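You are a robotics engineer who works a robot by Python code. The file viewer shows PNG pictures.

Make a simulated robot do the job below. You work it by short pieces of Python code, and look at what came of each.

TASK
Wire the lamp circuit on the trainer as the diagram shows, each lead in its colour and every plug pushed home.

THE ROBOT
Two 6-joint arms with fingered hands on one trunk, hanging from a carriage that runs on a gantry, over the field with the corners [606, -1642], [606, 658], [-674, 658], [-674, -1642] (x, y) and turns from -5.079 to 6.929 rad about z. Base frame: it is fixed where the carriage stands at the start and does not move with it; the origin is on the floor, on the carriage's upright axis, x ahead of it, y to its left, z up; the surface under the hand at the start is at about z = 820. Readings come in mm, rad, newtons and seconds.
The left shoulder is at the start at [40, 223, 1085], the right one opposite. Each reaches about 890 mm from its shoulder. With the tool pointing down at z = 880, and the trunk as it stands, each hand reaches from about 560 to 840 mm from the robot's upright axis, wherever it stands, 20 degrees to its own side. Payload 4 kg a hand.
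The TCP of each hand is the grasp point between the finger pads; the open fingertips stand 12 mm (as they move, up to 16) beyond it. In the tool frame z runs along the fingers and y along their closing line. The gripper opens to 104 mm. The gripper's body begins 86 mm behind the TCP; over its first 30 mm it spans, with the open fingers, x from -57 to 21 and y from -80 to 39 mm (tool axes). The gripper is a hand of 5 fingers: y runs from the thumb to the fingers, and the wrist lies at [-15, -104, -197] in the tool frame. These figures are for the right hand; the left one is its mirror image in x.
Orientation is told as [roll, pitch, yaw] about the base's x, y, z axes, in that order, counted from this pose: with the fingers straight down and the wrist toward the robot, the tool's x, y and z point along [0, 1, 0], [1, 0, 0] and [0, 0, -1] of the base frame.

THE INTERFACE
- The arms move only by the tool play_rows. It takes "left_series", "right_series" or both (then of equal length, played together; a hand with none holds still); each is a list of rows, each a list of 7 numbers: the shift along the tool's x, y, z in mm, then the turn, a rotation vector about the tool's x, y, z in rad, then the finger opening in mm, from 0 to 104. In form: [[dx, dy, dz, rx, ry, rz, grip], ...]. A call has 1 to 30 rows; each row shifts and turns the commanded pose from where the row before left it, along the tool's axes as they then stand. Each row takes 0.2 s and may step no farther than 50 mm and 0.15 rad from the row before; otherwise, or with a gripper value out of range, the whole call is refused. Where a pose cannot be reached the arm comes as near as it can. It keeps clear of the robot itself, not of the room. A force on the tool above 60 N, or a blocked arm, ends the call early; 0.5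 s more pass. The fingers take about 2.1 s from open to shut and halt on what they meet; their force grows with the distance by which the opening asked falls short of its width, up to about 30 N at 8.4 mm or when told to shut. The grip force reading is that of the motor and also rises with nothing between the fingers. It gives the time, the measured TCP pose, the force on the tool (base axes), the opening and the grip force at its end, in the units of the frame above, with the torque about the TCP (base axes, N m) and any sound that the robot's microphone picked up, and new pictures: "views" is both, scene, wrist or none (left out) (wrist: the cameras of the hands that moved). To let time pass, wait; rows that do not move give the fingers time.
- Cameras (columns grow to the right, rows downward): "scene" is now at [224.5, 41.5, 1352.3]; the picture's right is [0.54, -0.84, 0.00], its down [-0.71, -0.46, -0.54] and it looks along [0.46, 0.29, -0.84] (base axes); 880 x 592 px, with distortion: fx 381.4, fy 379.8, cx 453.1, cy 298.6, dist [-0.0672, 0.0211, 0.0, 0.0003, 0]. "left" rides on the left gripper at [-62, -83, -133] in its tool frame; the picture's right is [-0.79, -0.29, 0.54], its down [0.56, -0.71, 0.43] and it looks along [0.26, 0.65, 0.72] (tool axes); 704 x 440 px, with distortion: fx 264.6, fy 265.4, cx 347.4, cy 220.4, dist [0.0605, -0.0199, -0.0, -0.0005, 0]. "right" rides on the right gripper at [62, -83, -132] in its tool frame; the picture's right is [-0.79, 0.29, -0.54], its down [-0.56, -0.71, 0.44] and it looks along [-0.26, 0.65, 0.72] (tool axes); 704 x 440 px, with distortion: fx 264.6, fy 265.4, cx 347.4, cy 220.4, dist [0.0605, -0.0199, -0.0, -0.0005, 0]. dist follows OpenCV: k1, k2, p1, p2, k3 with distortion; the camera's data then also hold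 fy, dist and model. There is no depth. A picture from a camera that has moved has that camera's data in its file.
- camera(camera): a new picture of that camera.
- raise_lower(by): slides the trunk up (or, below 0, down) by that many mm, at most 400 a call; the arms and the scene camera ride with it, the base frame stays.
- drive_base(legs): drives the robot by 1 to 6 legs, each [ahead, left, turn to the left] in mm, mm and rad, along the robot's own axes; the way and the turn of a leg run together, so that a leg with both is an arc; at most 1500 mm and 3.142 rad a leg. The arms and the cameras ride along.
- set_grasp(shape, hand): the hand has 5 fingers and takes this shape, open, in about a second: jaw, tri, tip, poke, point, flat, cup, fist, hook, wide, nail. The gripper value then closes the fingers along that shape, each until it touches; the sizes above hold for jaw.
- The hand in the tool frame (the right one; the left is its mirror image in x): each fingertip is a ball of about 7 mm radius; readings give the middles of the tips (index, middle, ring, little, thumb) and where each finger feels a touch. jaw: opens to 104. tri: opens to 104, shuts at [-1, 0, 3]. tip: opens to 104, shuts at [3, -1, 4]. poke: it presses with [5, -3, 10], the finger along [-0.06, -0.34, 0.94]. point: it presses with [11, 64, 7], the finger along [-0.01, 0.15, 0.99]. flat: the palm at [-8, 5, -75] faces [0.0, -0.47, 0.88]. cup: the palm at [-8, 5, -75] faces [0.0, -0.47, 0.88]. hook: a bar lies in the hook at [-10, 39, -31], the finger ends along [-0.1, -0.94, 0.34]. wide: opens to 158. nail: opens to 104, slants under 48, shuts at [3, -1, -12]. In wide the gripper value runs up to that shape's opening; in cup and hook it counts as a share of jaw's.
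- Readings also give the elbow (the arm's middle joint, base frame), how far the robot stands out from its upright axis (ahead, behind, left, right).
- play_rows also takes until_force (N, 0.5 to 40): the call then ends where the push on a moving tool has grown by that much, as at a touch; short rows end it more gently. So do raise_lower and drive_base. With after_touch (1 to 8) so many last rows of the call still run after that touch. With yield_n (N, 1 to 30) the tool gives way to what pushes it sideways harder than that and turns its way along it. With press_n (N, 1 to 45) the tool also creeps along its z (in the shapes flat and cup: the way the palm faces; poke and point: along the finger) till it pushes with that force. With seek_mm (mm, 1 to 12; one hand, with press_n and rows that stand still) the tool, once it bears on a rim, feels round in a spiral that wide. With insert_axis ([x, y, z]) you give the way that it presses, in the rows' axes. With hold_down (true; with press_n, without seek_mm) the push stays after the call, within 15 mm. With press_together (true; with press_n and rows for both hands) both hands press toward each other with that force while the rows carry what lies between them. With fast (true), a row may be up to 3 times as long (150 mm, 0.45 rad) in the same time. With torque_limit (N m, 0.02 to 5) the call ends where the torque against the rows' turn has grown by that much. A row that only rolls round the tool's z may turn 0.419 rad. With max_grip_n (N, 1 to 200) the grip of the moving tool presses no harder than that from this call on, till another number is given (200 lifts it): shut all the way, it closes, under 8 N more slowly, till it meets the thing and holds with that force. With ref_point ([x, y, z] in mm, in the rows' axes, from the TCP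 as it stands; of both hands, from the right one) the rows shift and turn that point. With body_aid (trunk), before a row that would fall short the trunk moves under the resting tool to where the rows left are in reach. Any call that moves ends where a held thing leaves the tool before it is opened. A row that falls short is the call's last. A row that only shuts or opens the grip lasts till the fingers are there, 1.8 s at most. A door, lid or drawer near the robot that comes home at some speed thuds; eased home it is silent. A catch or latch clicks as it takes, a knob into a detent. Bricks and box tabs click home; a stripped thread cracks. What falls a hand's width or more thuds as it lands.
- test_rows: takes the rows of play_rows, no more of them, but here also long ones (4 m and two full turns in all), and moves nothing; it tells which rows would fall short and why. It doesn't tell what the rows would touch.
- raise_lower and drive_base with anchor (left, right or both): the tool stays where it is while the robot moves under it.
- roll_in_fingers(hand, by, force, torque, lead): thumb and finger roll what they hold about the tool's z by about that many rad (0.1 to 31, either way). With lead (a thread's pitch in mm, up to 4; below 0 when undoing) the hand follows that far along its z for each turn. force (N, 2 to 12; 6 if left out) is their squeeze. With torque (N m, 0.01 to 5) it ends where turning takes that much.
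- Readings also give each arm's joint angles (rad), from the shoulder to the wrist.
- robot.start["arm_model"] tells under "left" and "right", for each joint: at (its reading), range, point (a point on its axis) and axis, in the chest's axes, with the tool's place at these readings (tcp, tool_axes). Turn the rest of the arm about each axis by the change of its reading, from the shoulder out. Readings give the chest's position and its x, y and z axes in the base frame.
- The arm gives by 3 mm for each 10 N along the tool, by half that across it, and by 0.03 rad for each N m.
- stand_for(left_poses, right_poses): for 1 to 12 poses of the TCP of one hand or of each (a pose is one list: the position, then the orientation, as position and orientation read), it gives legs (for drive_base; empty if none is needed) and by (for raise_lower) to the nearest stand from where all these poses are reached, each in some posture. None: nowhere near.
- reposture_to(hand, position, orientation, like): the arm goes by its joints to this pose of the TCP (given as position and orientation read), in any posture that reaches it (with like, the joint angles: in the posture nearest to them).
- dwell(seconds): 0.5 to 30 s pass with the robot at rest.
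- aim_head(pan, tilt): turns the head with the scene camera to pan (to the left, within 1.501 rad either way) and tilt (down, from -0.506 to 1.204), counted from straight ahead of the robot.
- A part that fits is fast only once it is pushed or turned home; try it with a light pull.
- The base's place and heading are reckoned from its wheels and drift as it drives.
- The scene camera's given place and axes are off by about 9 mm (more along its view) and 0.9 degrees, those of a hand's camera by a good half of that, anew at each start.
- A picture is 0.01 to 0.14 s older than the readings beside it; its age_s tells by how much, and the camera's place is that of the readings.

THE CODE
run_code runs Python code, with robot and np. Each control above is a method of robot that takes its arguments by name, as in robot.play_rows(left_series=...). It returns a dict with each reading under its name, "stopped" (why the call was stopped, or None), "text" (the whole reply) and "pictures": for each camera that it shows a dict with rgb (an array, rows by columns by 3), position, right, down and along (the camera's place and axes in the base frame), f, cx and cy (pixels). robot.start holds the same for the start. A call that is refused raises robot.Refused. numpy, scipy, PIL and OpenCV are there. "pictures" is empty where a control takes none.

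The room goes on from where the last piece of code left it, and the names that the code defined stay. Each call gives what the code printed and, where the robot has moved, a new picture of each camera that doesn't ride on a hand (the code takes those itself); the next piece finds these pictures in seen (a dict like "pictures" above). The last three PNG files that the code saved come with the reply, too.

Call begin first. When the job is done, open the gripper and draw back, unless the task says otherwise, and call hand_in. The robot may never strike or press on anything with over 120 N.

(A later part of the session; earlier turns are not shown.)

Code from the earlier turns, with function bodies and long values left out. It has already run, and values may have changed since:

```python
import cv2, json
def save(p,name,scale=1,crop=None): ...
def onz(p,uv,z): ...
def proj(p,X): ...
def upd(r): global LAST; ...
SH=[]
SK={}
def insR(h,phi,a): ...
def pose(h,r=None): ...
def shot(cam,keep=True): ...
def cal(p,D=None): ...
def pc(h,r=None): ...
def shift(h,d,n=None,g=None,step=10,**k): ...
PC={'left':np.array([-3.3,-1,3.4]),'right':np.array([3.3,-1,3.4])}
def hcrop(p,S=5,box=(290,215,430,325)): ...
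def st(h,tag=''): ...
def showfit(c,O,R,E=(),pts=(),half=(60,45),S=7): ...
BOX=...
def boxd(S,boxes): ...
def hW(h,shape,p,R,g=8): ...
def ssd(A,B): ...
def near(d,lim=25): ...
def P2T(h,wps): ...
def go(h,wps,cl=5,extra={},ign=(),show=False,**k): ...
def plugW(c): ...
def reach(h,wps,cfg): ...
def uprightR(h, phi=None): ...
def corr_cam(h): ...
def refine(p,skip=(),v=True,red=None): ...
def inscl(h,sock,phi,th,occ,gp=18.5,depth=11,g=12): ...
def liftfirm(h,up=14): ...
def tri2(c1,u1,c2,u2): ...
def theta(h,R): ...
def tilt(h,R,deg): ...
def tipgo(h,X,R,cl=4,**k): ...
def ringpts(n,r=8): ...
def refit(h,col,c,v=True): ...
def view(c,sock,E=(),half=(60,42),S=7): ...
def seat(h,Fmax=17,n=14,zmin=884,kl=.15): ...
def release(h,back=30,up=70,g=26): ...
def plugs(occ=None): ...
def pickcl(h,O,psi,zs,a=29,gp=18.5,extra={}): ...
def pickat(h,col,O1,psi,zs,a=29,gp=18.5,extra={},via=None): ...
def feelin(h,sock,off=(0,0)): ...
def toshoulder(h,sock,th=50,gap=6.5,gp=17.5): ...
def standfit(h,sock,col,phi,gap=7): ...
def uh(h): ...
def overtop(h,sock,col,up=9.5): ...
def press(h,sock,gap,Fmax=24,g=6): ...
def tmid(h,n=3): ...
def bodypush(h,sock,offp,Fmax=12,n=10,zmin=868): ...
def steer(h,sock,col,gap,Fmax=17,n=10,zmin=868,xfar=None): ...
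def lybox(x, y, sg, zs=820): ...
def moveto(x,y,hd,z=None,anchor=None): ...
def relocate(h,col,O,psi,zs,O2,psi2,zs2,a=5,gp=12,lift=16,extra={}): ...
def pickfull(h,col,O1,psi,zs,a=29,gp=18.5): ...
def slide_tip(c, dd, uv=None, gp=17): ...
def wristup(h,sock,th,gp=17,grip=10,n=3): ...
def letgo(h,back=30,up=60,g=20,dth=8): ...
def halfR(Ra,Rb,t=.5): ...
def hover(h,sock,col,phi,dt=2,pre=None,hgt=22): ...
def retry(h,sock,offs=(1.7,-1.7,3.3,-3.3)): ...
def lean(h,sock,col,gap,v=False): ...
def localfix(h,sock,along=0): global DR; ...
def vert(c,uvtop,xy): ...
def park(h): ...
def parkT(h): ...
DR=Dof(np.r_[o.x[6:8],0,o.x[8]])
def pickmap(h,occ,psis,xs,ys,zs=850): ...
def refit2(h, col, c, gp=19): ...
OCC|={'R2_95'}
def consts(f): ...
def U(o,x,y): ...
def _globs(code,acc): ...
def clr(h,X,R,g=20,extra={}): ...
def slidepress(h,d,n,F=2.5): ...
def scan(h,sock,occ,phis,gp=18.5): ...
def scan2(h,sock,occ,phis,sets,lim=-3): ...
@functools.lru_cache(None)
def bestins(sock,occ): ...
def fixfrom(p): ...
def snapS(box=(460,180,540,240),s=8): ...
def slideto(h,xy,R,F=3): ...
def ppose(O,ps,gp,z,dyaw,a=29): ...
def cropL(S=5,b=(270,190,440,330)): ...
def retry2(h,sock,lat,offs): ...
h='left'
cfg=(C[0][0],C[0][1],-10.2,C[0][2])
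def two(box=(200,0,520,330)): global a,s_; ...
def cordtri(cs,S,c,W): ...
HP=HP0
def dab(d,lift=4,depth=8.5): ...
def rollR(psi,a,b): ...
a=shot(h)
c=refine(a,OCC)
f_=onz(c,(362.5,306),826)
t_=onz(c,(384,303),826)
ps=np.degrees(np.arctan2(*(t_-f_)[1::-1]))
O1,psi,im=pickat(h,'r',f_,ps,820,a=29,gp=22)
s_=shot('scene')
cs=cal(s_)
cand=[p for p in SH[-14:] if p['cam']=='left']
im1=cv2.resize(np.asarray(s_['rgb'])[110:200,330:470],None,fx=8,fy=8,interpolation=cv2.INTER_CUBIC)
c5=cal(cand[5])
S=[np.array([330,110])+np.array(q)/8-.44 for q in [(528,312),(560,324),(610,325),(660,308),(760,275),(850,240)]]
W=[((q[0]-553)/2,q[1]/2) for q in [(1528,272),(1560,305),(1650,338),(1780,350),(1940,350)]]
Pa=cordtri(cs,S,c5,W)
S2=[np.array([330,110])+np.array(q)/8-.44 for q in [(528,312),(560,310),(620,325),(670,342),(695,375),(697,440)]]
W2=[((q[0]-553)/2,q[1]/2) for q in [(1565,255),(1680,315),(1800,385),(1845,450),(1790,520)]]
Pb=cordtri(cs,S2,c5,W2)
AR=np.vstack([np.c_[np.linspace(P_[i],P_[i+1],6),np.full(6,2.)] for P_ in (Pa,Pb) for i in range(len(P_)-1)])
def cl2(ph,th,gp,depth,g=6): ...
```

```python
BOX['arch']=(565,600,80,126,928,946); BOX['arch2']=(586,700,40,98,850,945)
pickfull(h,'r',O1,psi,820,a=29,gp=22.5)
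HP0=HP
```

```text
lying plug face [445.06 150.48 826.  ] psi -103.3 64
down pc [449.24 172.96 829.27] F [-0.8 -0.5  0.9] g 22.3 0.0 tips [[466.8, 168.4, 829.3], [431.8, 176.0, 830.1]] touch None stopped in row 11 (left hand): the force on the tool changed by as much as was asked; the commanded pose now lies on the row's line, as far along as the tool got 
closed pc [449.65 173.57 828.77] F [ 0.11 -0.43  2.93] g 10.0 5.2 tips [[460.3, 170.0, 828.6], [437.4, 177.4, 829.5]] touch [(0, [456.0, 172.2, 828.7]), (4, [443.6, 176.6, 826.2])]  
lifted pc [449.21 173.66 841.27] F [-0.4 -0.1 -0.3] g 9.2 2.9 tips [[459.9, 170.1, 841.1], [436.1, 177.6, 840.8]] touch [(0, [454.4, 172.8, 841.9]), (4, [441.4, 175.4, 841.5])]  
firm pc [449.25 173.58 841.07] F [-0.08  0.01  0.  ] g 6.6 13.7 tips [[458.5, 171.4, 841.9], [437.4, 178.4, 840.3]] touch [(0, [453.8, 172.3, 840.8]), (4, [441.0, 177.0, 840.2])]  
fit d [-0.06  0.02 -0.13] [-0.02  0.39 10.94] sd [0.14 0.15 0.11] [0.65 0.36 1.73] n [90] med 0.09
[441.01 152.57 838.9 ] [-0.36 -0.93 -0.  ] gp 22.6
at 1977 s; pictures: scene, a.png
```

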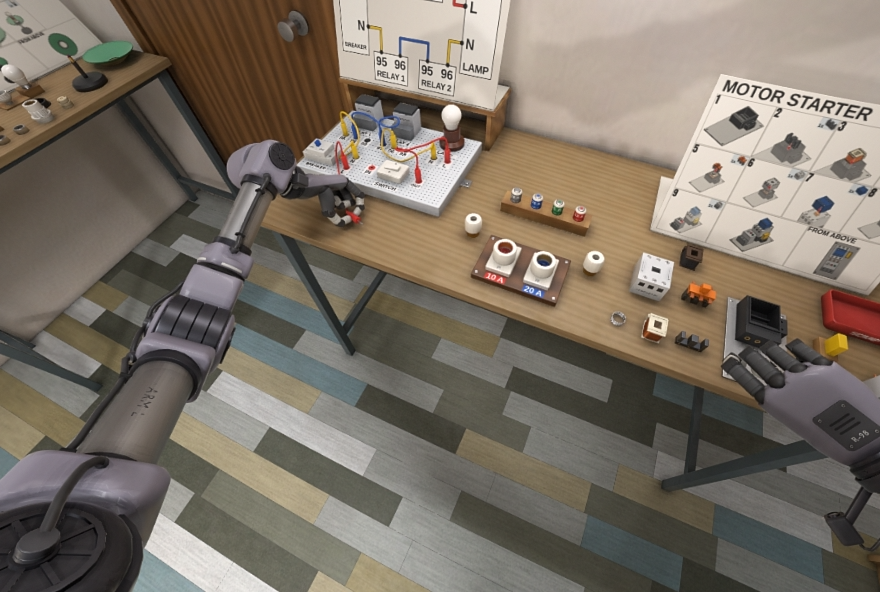

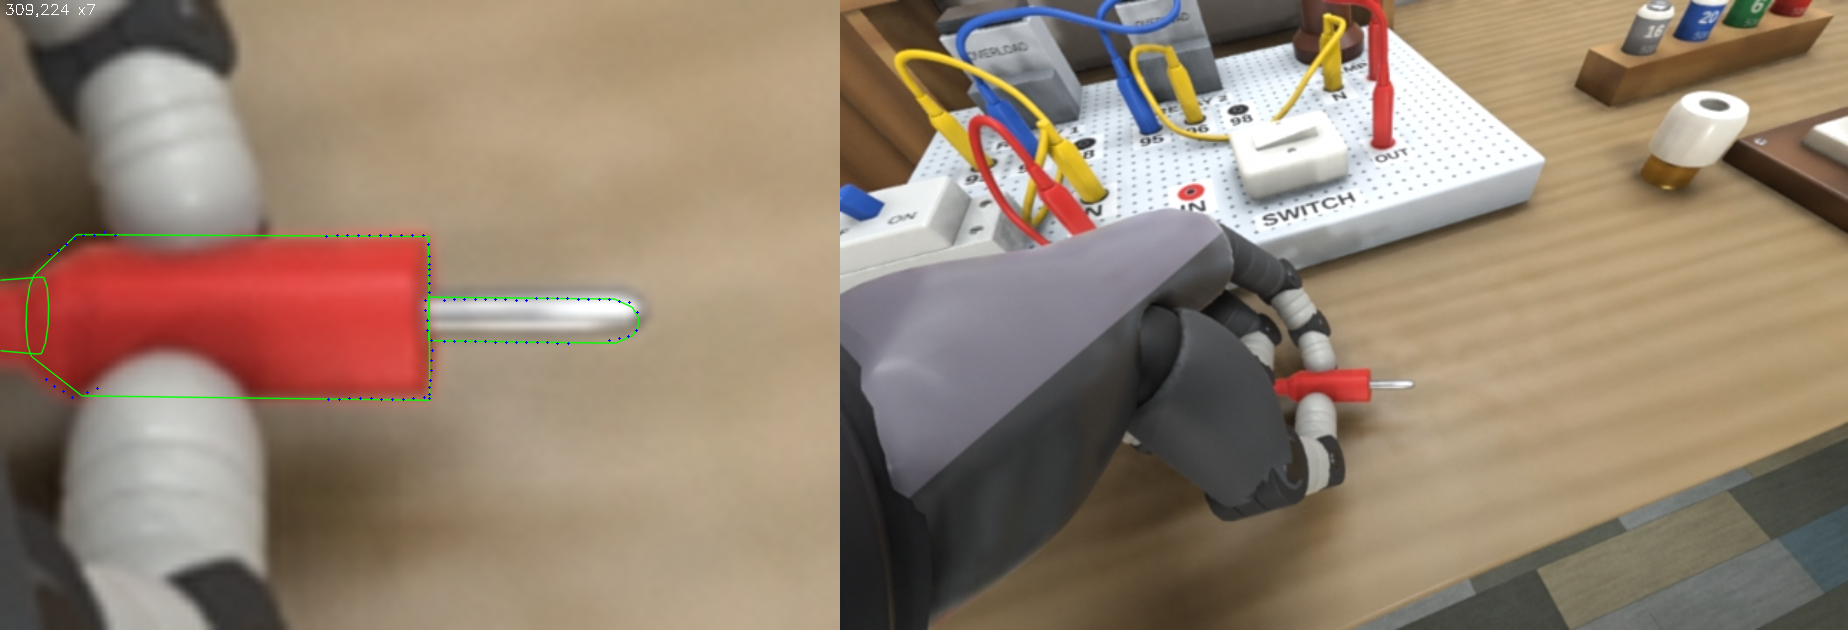

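```python
Rn=pose(h)[1]; Ru=tilt(h,uprightR(h,-26),4); print(theta(h,Ru))
wp=[((462,180,885),halfR(Rn,Ru,.2)),((490,192,918),halfR(Rn,Ru,.65)),((530,202,930),Ru)]
go(h,P2T(h,wp),cl=5,extra=plugs(),step=8,astep=.06,show=True)
upd(robot.dwell(seconds=.5)); st(h); two((260,70,460,276))
```

```text
32.34856741400569
ok  m0.73 e0.000 sv0.30 [ 0.6  0.8  1.3  0.9 -1.3  0. ] {}
ok  m0.76 e0.000 sv0.36 [ 0.5  0.6  1.5  0.3 -1.1 -0.1] {}
ok  m0.90 e0.000 sv0.31 [ 0.5  0.5  1.3 -0.3 -0.7 -0.2] {}
 pc [530.72 200.89 930.8 ] F [ 0.09  0.09 -0.53] g 6.5 13.8 tips [[538.9, 196.1, 932.1], [519.5, 207.3, 931.0]] touch [(0, [535.0, 198.5, 930.9]), (4, [524.6, 205.3, 930.5])]
at 1984 s; pictures: scene, a.png
```

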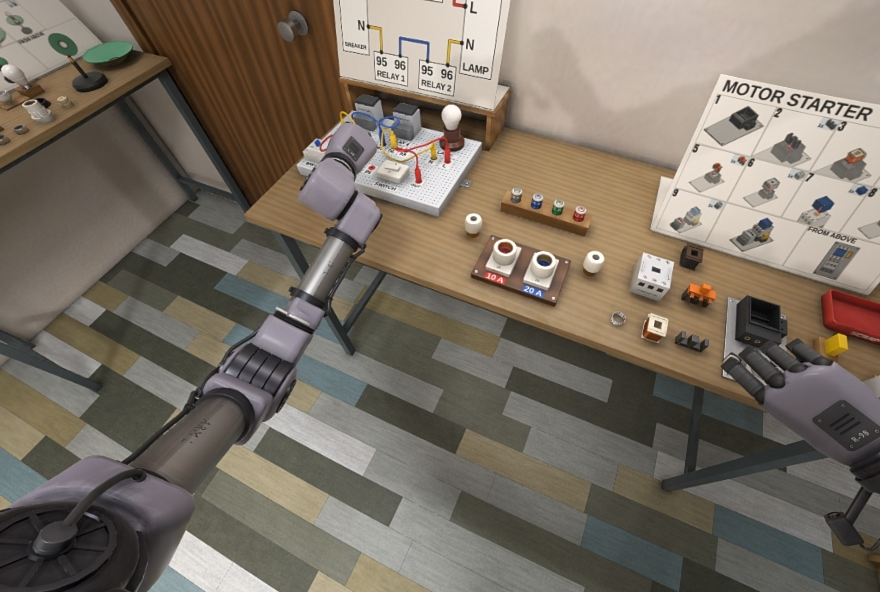

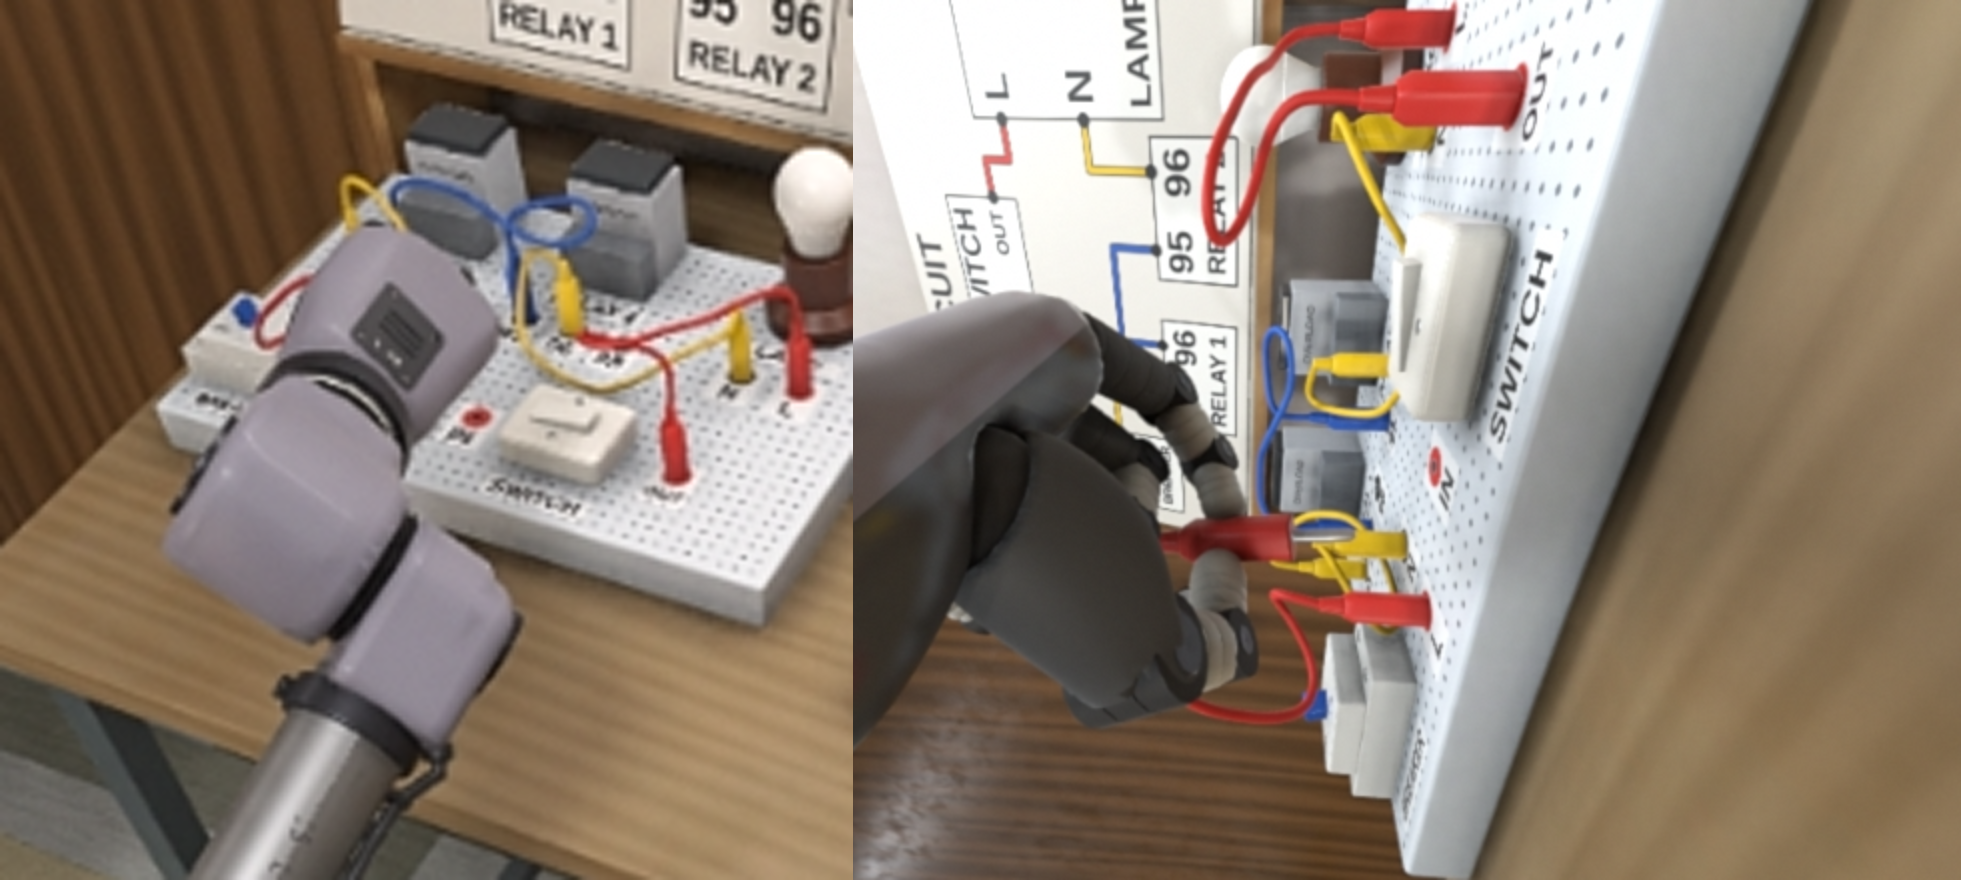

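```python
c=refine(a,OCC); O,Rp,E=refit2(h,'r',c,22.6); print(Rp[:,2],theta(h,uprightR(h,-26)))
save(showfit(c,O,Rp,E,(),(50,35),9),'c.png')
dt=max(2,31-theta(h,uprightR(h,-26)))
c=hover(h,'IN','r',-26,dt=dt,pre=(-14,-2,32),hgt=22); st(h)
```

```text
left 1 sockets; shift [ 0.66 -0.66 -0.16] [ 1.8  2.1 -0.6] err 0.03
fit d [-0.3  -0.   -0.43] [ 0.09  0.96 18.65] sd [0.26 0.05 0.15] [1.28 0.76 3.08] n [82] med 0.15
pivot since pick -3.8 (minus: toward the hand)
[-0.04 -0.13 -0.99] 24.814467014256735
ok  m0.84 e0.000 sv0.21 [ 0.7  0.4  1.  -0.4 -0.5 -0.2] {'arch': 12}
ok  m0.78 e0.000 sv0.16 [ 0.8  0.4  0.8 -0.5 -0.4 -0.1] {'arch': 10}
left 1 sockets; shift [ 0.78  0.17 -0.23] [-0.4  1.5 -0.1] err 0.02
tip-socket [ 2.15  0.73 21.91] axis [-0.05 -0.09 -0.99] theta 30.5 tip px [[399.07 266.22]] face px [[368.92 267.47]]
 pc [595.17 211.29 909.54] F [-0.19 -0.69  0.11] g 6.5 13.7 tips [[603.4, 206.5, 910.5], [583.9, 217.5, 910.1]] touch [(0, [600.0, 210.1, 910.3]), (4, [588.0, 215.5, 909.7])]
at 1988 s; pictures: scene, c.png, a.png, b.png
```

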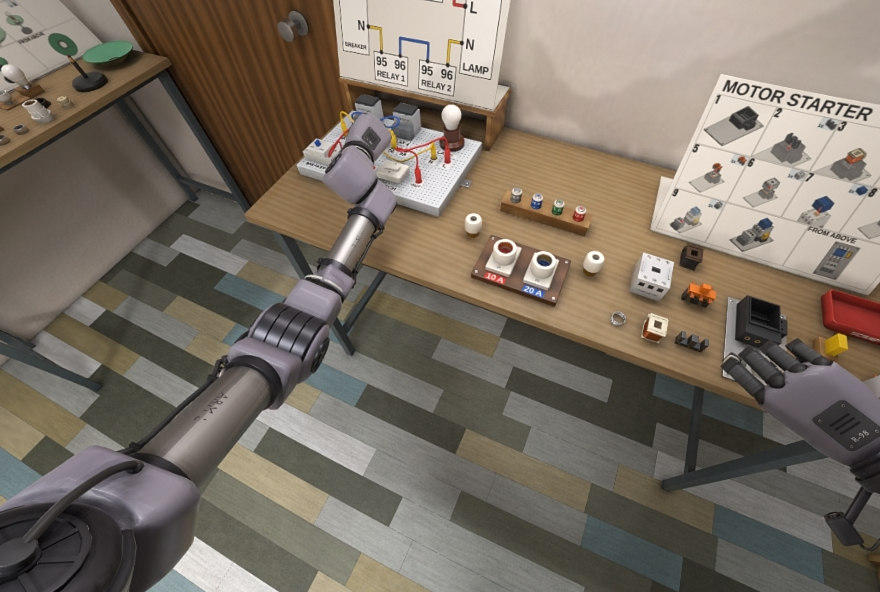

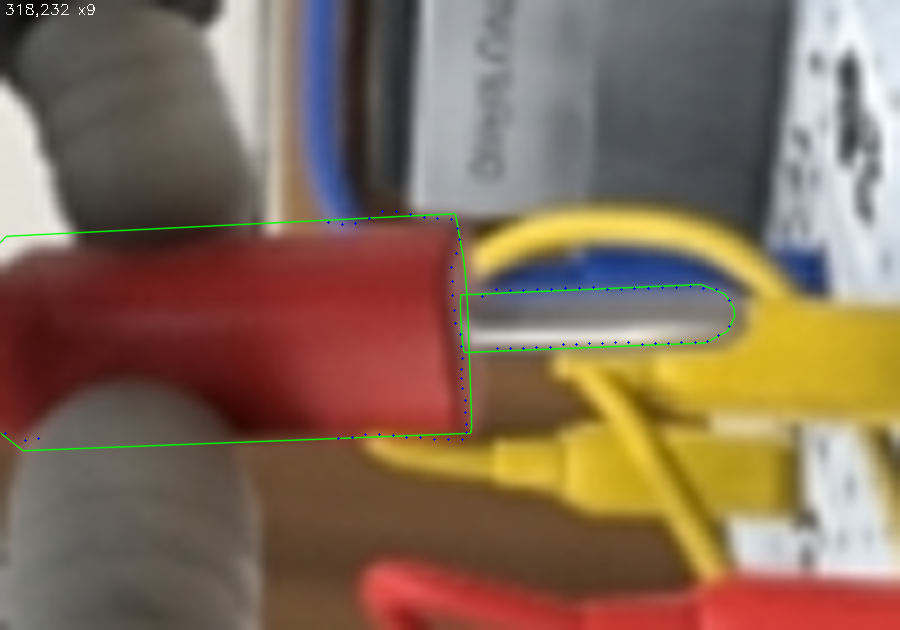

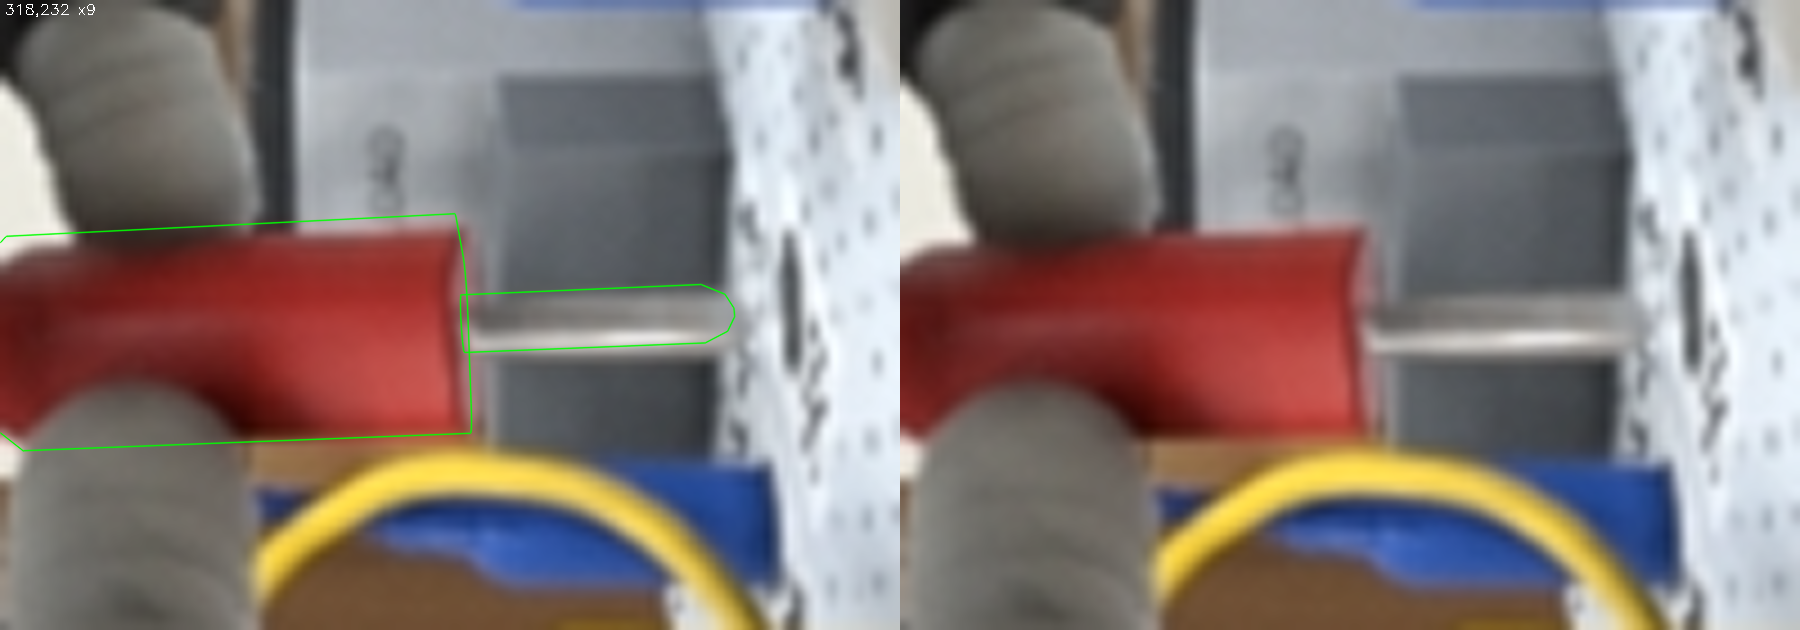

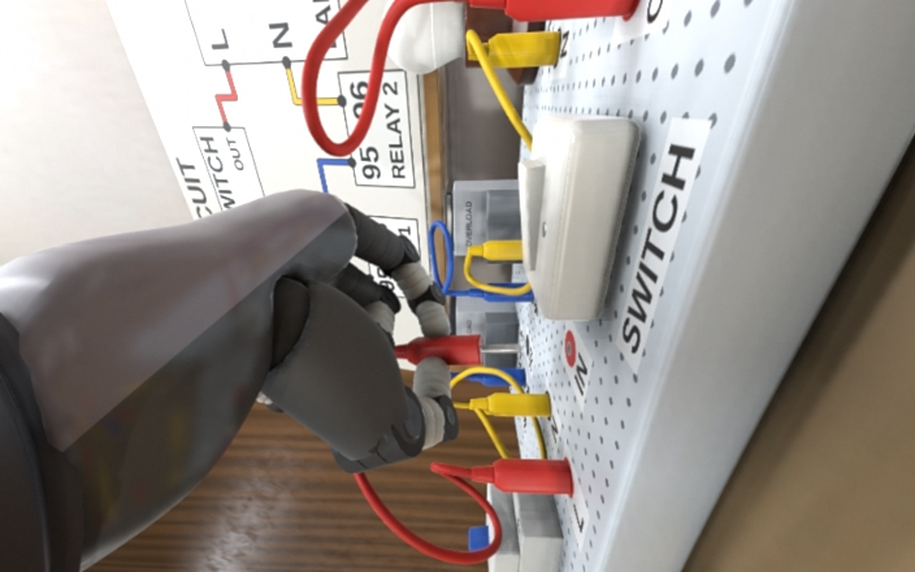

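```python
O,Rp,E=refit2(h,'r',c,22.6); print(Rp[:,2],O+Rp[:,2]*17.8-SK['IN'],proj(c,O+Rp[:,2]*17.8))
save(showfit(c,O,Rp,E,(),(50,35),9),'c.png')
O,Rp=plugW(c); t=O+Rp[:,2]*17.8
shift(h,(SK['IN']+[0,0,10]-t),step=3); upd(robot.dwell(seconds=.5))
a=shot(h); c=refine(a,OCC,red='IN'); O,Rp=plugW(c); t=O+Rp[:,2]*17.8; print(t-SK['IN'], 'cal only',plugW(cal(a))[0]+plugW(cal(a))[1][:,2]*17.8-SK['IN'])
save(np.hstack([view(c,'IN'),hcrop(a,7,(330,225,450,309))]),'a.png'); st(h)
```

```text
fit d [-0.73 -0.01  0.55] [-3.21  0.22 27.63] sd [0.15 0.05 0.16] [1.13 0.46 1.24] n [86] med 0.12
pivot since pick -4.0 (minus: toward the hand)
[-0.05 -0.09 -0.99] [ 1.28  0.76 21.38] [[400.18 267.19]]
left 1 sockets; shift [ 0.12  0.05 -0.04] [-0.1  0.3 -0. ] err 0.0
[-1.   -1.59  9.62] cal only [-0.92 -1.63  9.78]
 pc [593.67 210.78 898.04] F [ 0.16 -0.63 -0.42] g 6.5 13.6 tips [[601.9, 206.0, 899.0], [582.4, 217.0, 898.6]] touch [(0, [599.3, 208.6, 898.5]), (4, [586.5, 214.6, 898.2])]
at 1989 s; pictures: scene, c.png, a.png
```

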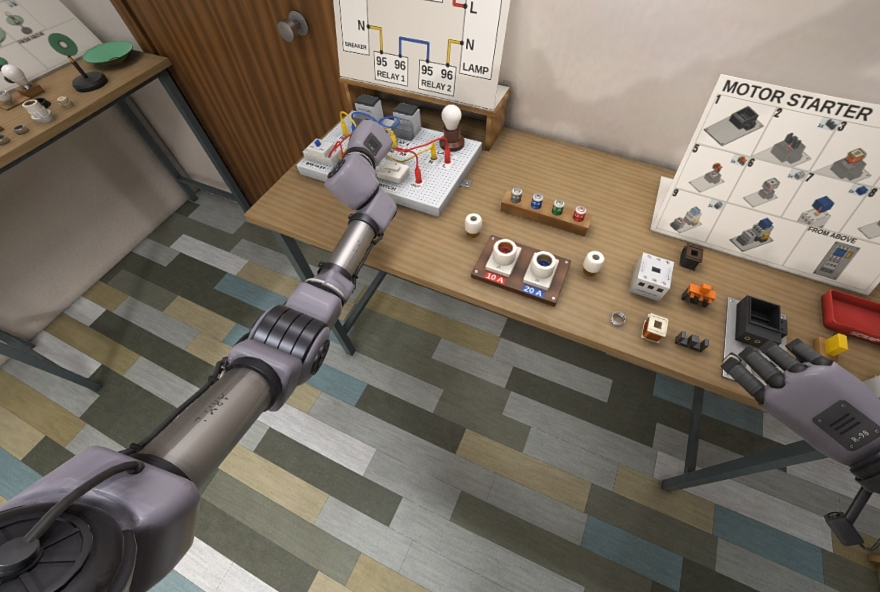

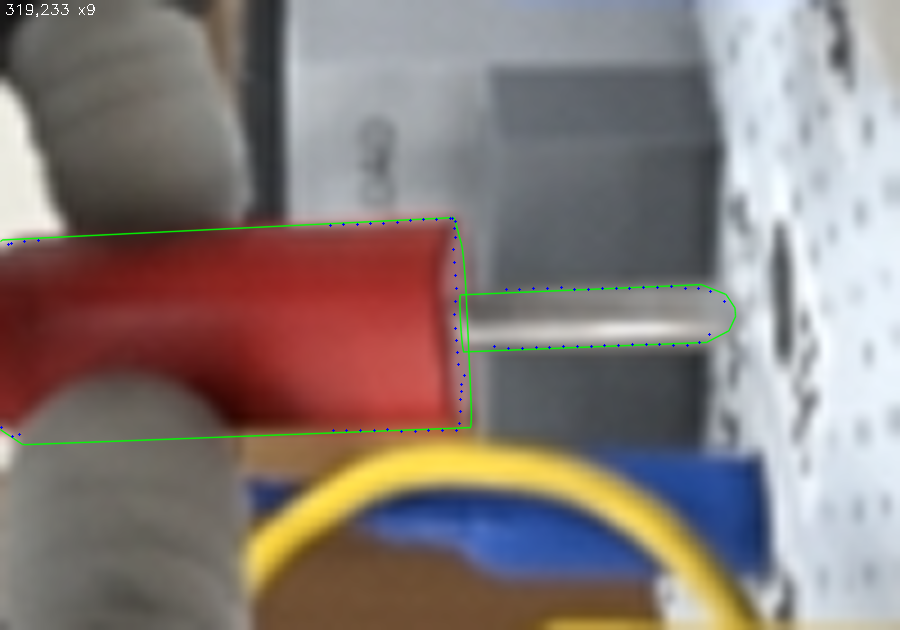

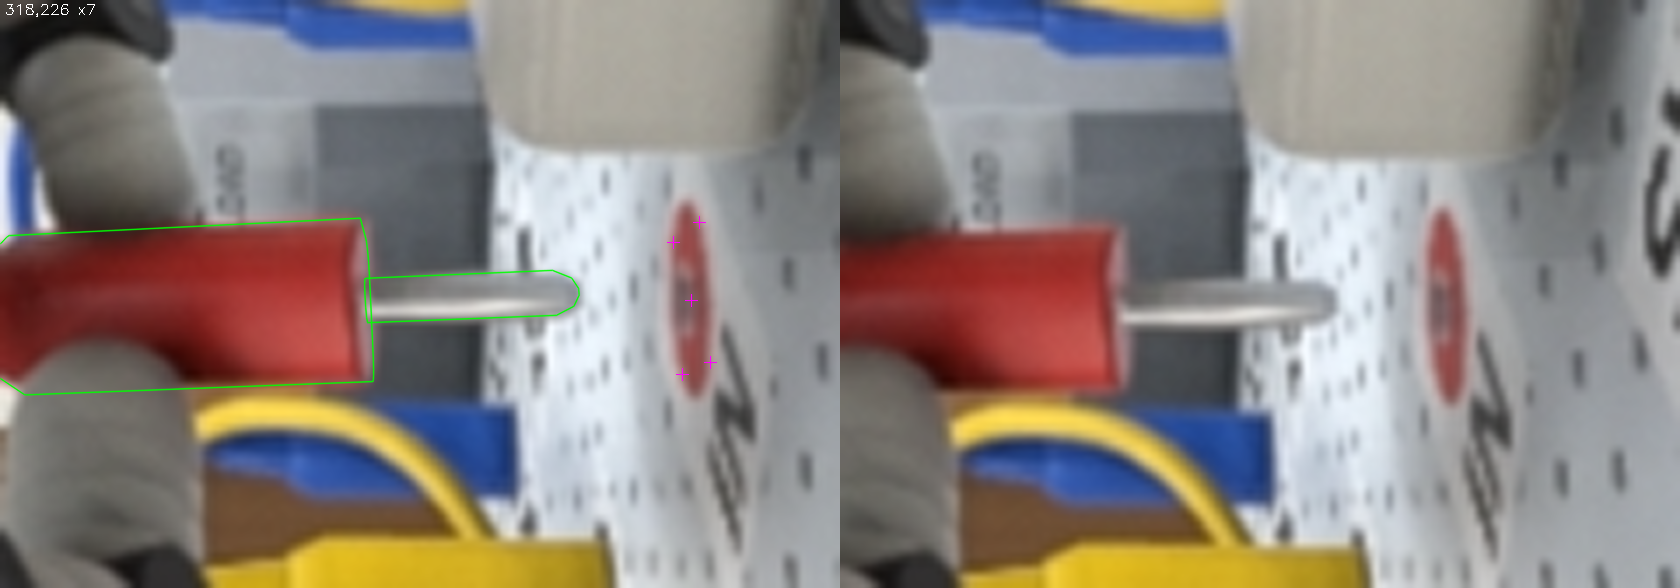

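```python
dz=feelin(h,'IN')
save(cropL(8,(330,225,440,305)),'b.png')
```

```text
tip-socket [-1.01 -1.57  9.63]
tip-socket [-0.83 -0.31  5.09]
tip-socket [1.37 1.   3.59]
tip-socket [-0.55 -0.48  4.12]
 pc [595.44 212.1  887.85] F [ 0.5 -0.7  0.8] g 6.2 17.7 tips [[603.6, 207.3, 888.9], [583.8, 218.4, 889.6]] touch [(0, [601.2, 209.6, 888.0]), (4, [588.6, 215.8, 888.9])] stopped in row 10 (left hand): the force on the tool changed by as much as was asked; the commanded pose now lies on the row's line, as far along as the tool got 
after: tip-socket [-0.19 -0.51  0.07]
at 1995 s; pictures: scene, a.png, b.png
```

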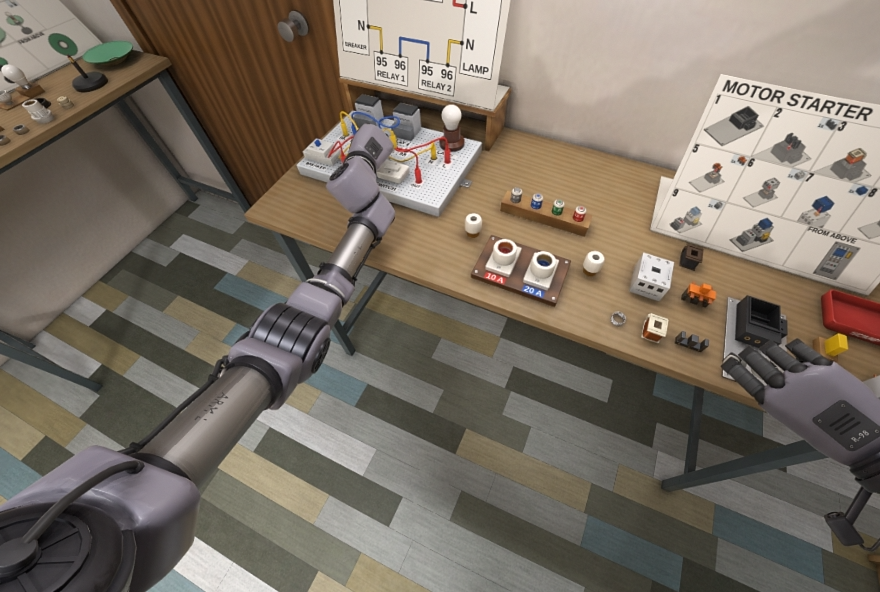

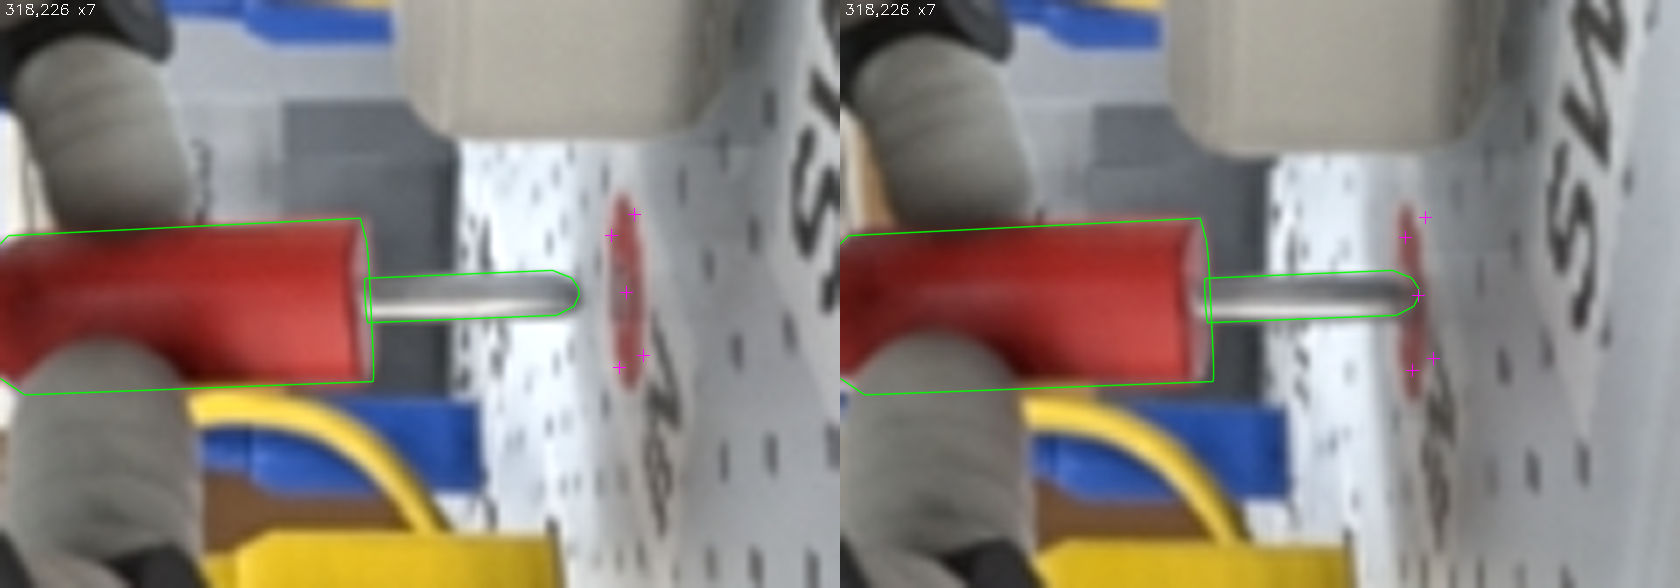

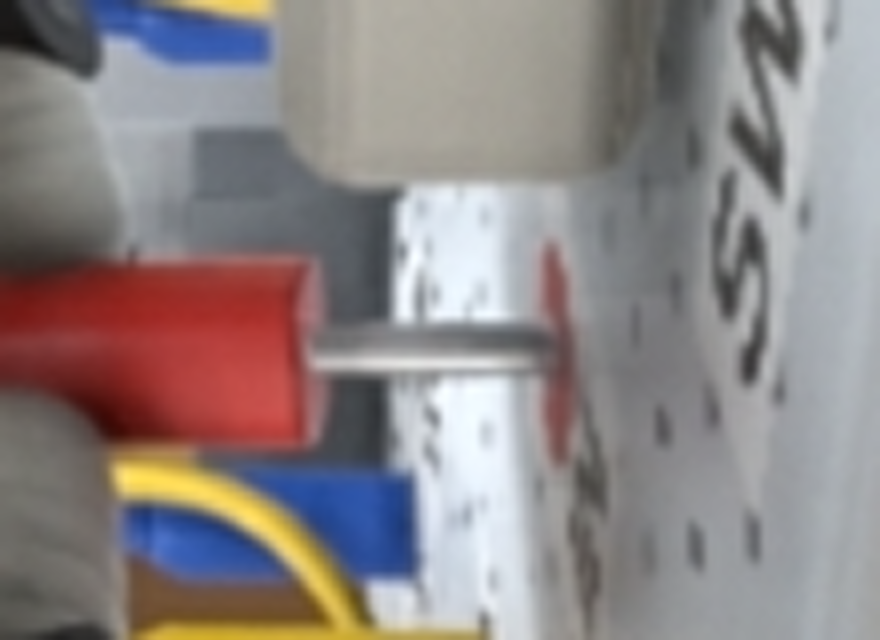

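```python
o=retry(h,'IN',offs=(-2,2)); print(o)
save(cropL(8,(330,225,440,305)),'b.png')
```

```text
--- offset -2
tip-socket [ 0.03 -0.73  2.13]
tip-socket [-1.87 -1.52  4.87]
 pc [592.76 210.49 886.85] F [ 0.  -0.8  1.1] g 6.2 16.1 tips [[601.7, 206.3, 886.7], [582.0, 217.3, 887.5]] touch [(0, [597.9, 208.0, 886.7]), (4, [586.0, 214.6, 888.3])] stopped in row 11 (left hand): the force on the tool changed by as much as was asked; the commanded pose now lies on the row's line, as far along as the tool got 
after: tip-socket [-1.13 -1.9  -1.46]
--- offset 2
tip-socket [-1.54 -0.79  3.95]
tip-socket [ 0.57 -0.14  3.76]
tip-socket [2.14 2.07 4.49]
tip-socket [1.64 0.76 3.09]
 pc [597.35 211.7  884.55] F [-0.9 -0.3  0.1] g 6.2 18.6 tips [[606.3, 207.5, 884.5], [586.7, 219.0, 885.4]] touch [(0, [602.4, 208.8, 884.9]), (4, [591.4, 216.2, 885.4])] stopped in row 12 (left hand): the force on the tool changed by as much as was asked; the commanded pose now lies on the row's line, as far along as the tool got 
after: tip-socket [ 1.2   0.81 -4.04]
2
at 2008 s; pictures: scene, a.png, b.png
```

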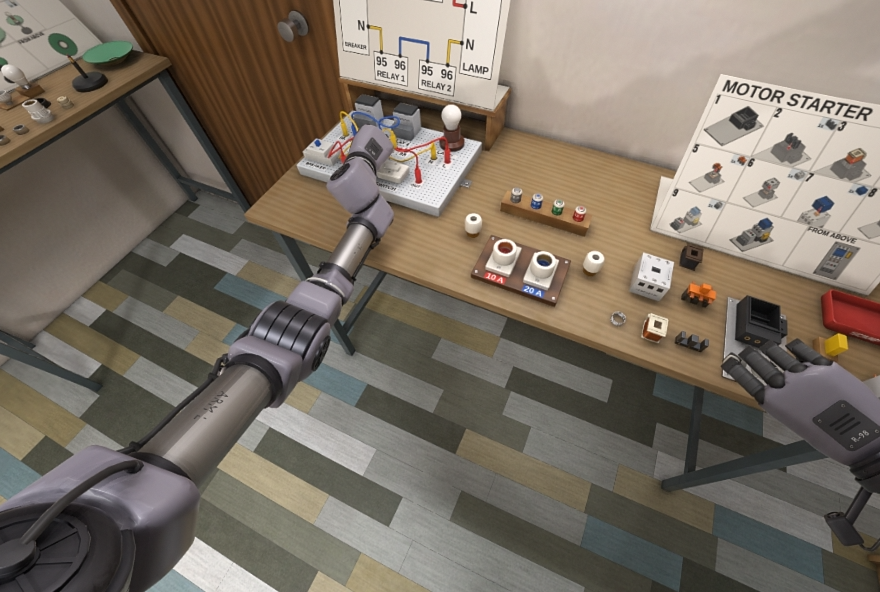

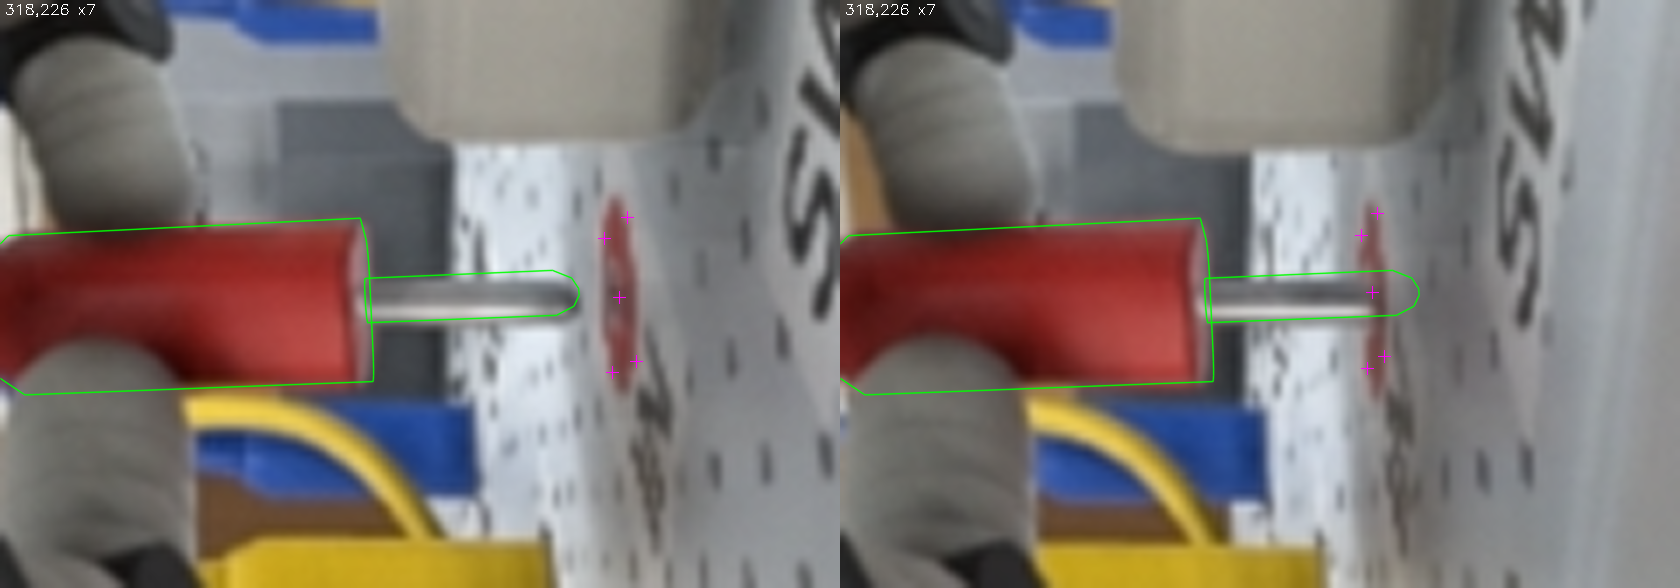

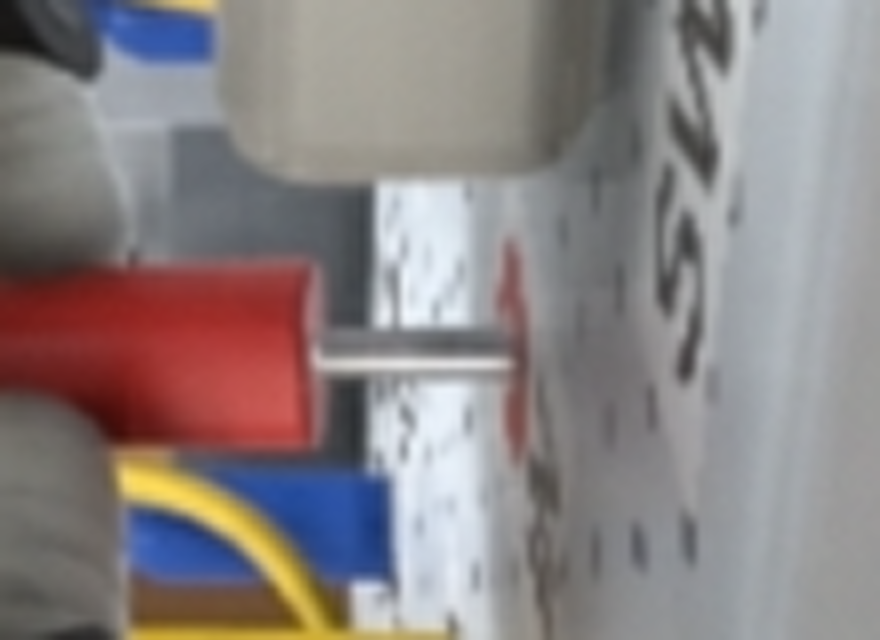

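```python
DR[1]=DR[1]-np.array([.7,.5,0])
c=corr_cam(h); O,Rp=plugW(c); piv=O-Rp[:,2]*22.6; print('pivot',piv-SK['IN'],'tmid',tmid(h)-SK['IN'])
wristup(h,'IN',40,gp=22.6,grip=14)
e,gap,inf=lean(h,'IN','r',10); print(e,gap)
save(np.hstack([showfit(inf[0],inf[1],inf[2],inf[3],ringpts('IN'),(65,45)),cropL(3,(220,120,500,330))]),'a.png'); st(h)
print(clr(h,pc(h)-[0,0,gap+3],pose(h)[1],6))
```

```text
pivot [ 3.55  3.36 35.77] tmid [ 2.48  2.46 35.23]
   [-0.8  1.3 34.6] th 34 [0.7 0.5 0.4] 6.9 
   [ 1.8  0.4 34.9] th 37 [0.2 0.7 1.6] 6.5 
   [ 0.2 -0.2 33.3] th 41 [2.1 0.4 3. ] 6.2 
3.0472345403925343 12.064821708129898
 pc [593.44 206.45 881.23] F [ 3.22 -0.28  2.4 ] g 5.4 29.7 tips [[602.7, 202.6, 879.3], [584.4, 212.7, 884.7]] touch [(0, [600.3, 205.2, 878.5]), (4, [588.6, 210.8, 883.8])]  
{'sw': 3, 'board': 8, 'rocker': 10, 'arch': 10}
at 2016 s; pictures: scene, a.png
```

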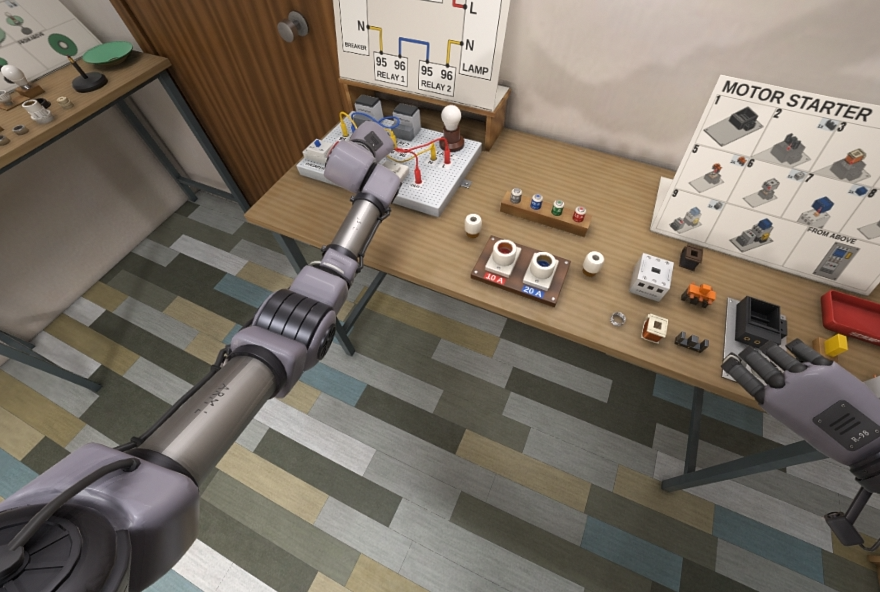

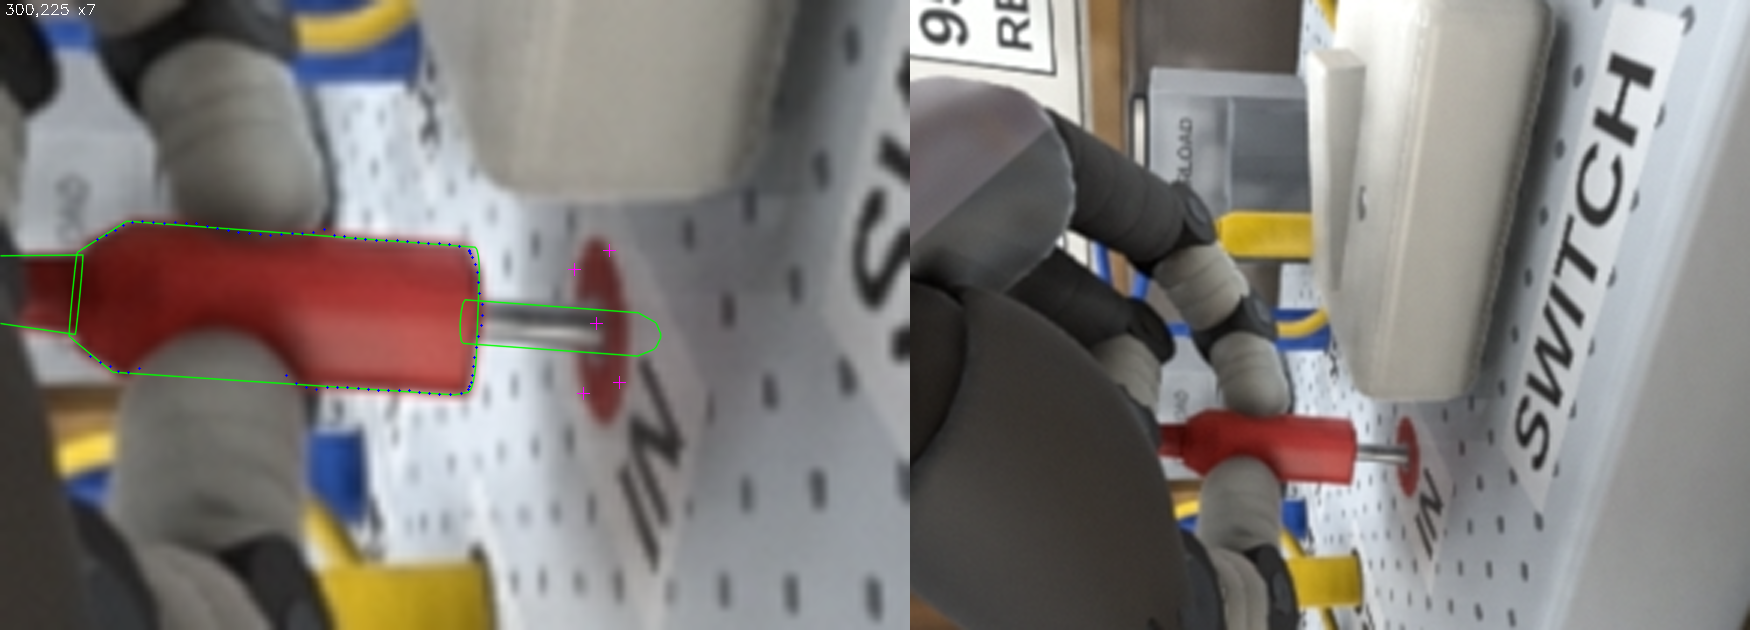

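```python
heard,gap,im=steer(h,'IN','r',gap,Fmax=15,n=18,zmin=864)
print(heard,gap); st(h)
save(np.hstack([im,cropL(3,(220,120,500,330))]),'a.png'); print(clr(h,pc(h),pose(h)[1],6))
```

```text
lean 3.2 gap 12.0 -> [-0.5 -2.9 31.9] Fu 5.0 Ffar 1.7 Fz 1.1 4.8 29.8 
  lean 2.5 gap 12.5 -> [-0.5 -2.9 30.9] Fu 6.2 Ffar 1.5 Fz 2.1 4.7 30.3 
  lean 2.1 gap 12.3 -> [-1.3 -1.5 31.5] Fu 6.4 Ffar 0.8 Fz 2.6 4.7 30.0 
  lean 1.4 gap 10.9 -> [-2.3 -1.7 30.7] Fu 7.4 Ffar 1.0 Fz 4.2 4.6 29.6 
  lean 0.7 gap 12.4 -> [-1.3 -1.2 31.2] Fu 7.0 Ffar 1.2 Fz 5.4 4.6 29.8 
  lean 0.2 gap 12.2 -> [-2.6 -1.1 29.4] Fu 8.7 Ffar 1.6 Fz 3.1 4.6 30.2 
  lean -0.4 gap 9.2 -> [-1.5  0.  26.7] Fu 8.4 Ffar 0.4 Fz 4.2 4.6 30.0 
  lean -0.2 gap 9.4 -> [-2.6 -0.2 26.6] Fu 8.1 Ffar 0.4 Fz 5.4 4.6 29.6 
  lean -0.3 gap 6.7 -> [-2.4 -0.1 25.5] Fu 7.6 Ffar -0.4 Fz 7.9 4.7 29.7 
  lean -0.2 gap 7.2 -> [-1.5  0.3 25.4] Fu 6.0 Ffar -1.7 Fz 10.2 4.9 30.1 
  lean 0.3 gap 7.6 -> [-2.3 -0.4 23.7] Fu 6.5 Ffar -1.2 Fz 10.7 4.9 30.0 
  lean 0.5 gap 5.9 -> [-1.6 -0.9 22.3] Fu 6.9 Ffar 0.5 Fz 10.4 4.8 30.0 
  lean 0.6 gap 5.9 -> [-1.5 -0.8 22.6] Fu 7.1 Ffar -0.6 Fz 12.7 4.9 30.1 
  lean 0.6 gap 5.8 -> [-2.  -0.9 23. ] Fu 6.1 Ffar -1.1 Fz 14.0 5.3 29.7 
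  lean 0.7 gap 5.6 -> [-1.8 -0.  19.2] Fu 9.7 Ffar 0.4 Fz 9.0 5.2 30.1 ['heard: snap']
end lean 0.0 gap 1.0
['heard: snap'] 0.966934439027682
 pc [591.18 209.88 869.52] F [ 8.92 -3.81  9.02] g 5.2 30.1 tips [[601.1, 205.4, 868.9], [582.6, 215.4, 872.1]] touch [(0, [599.5, 208.1, 866.6]), (4, [586.7, 213.5, 873.3])]  
{'sw': 7, 'board': 11, 'rocker': 11, 'arch': 13}
at 2034 s; pictures: scene, a.png
```

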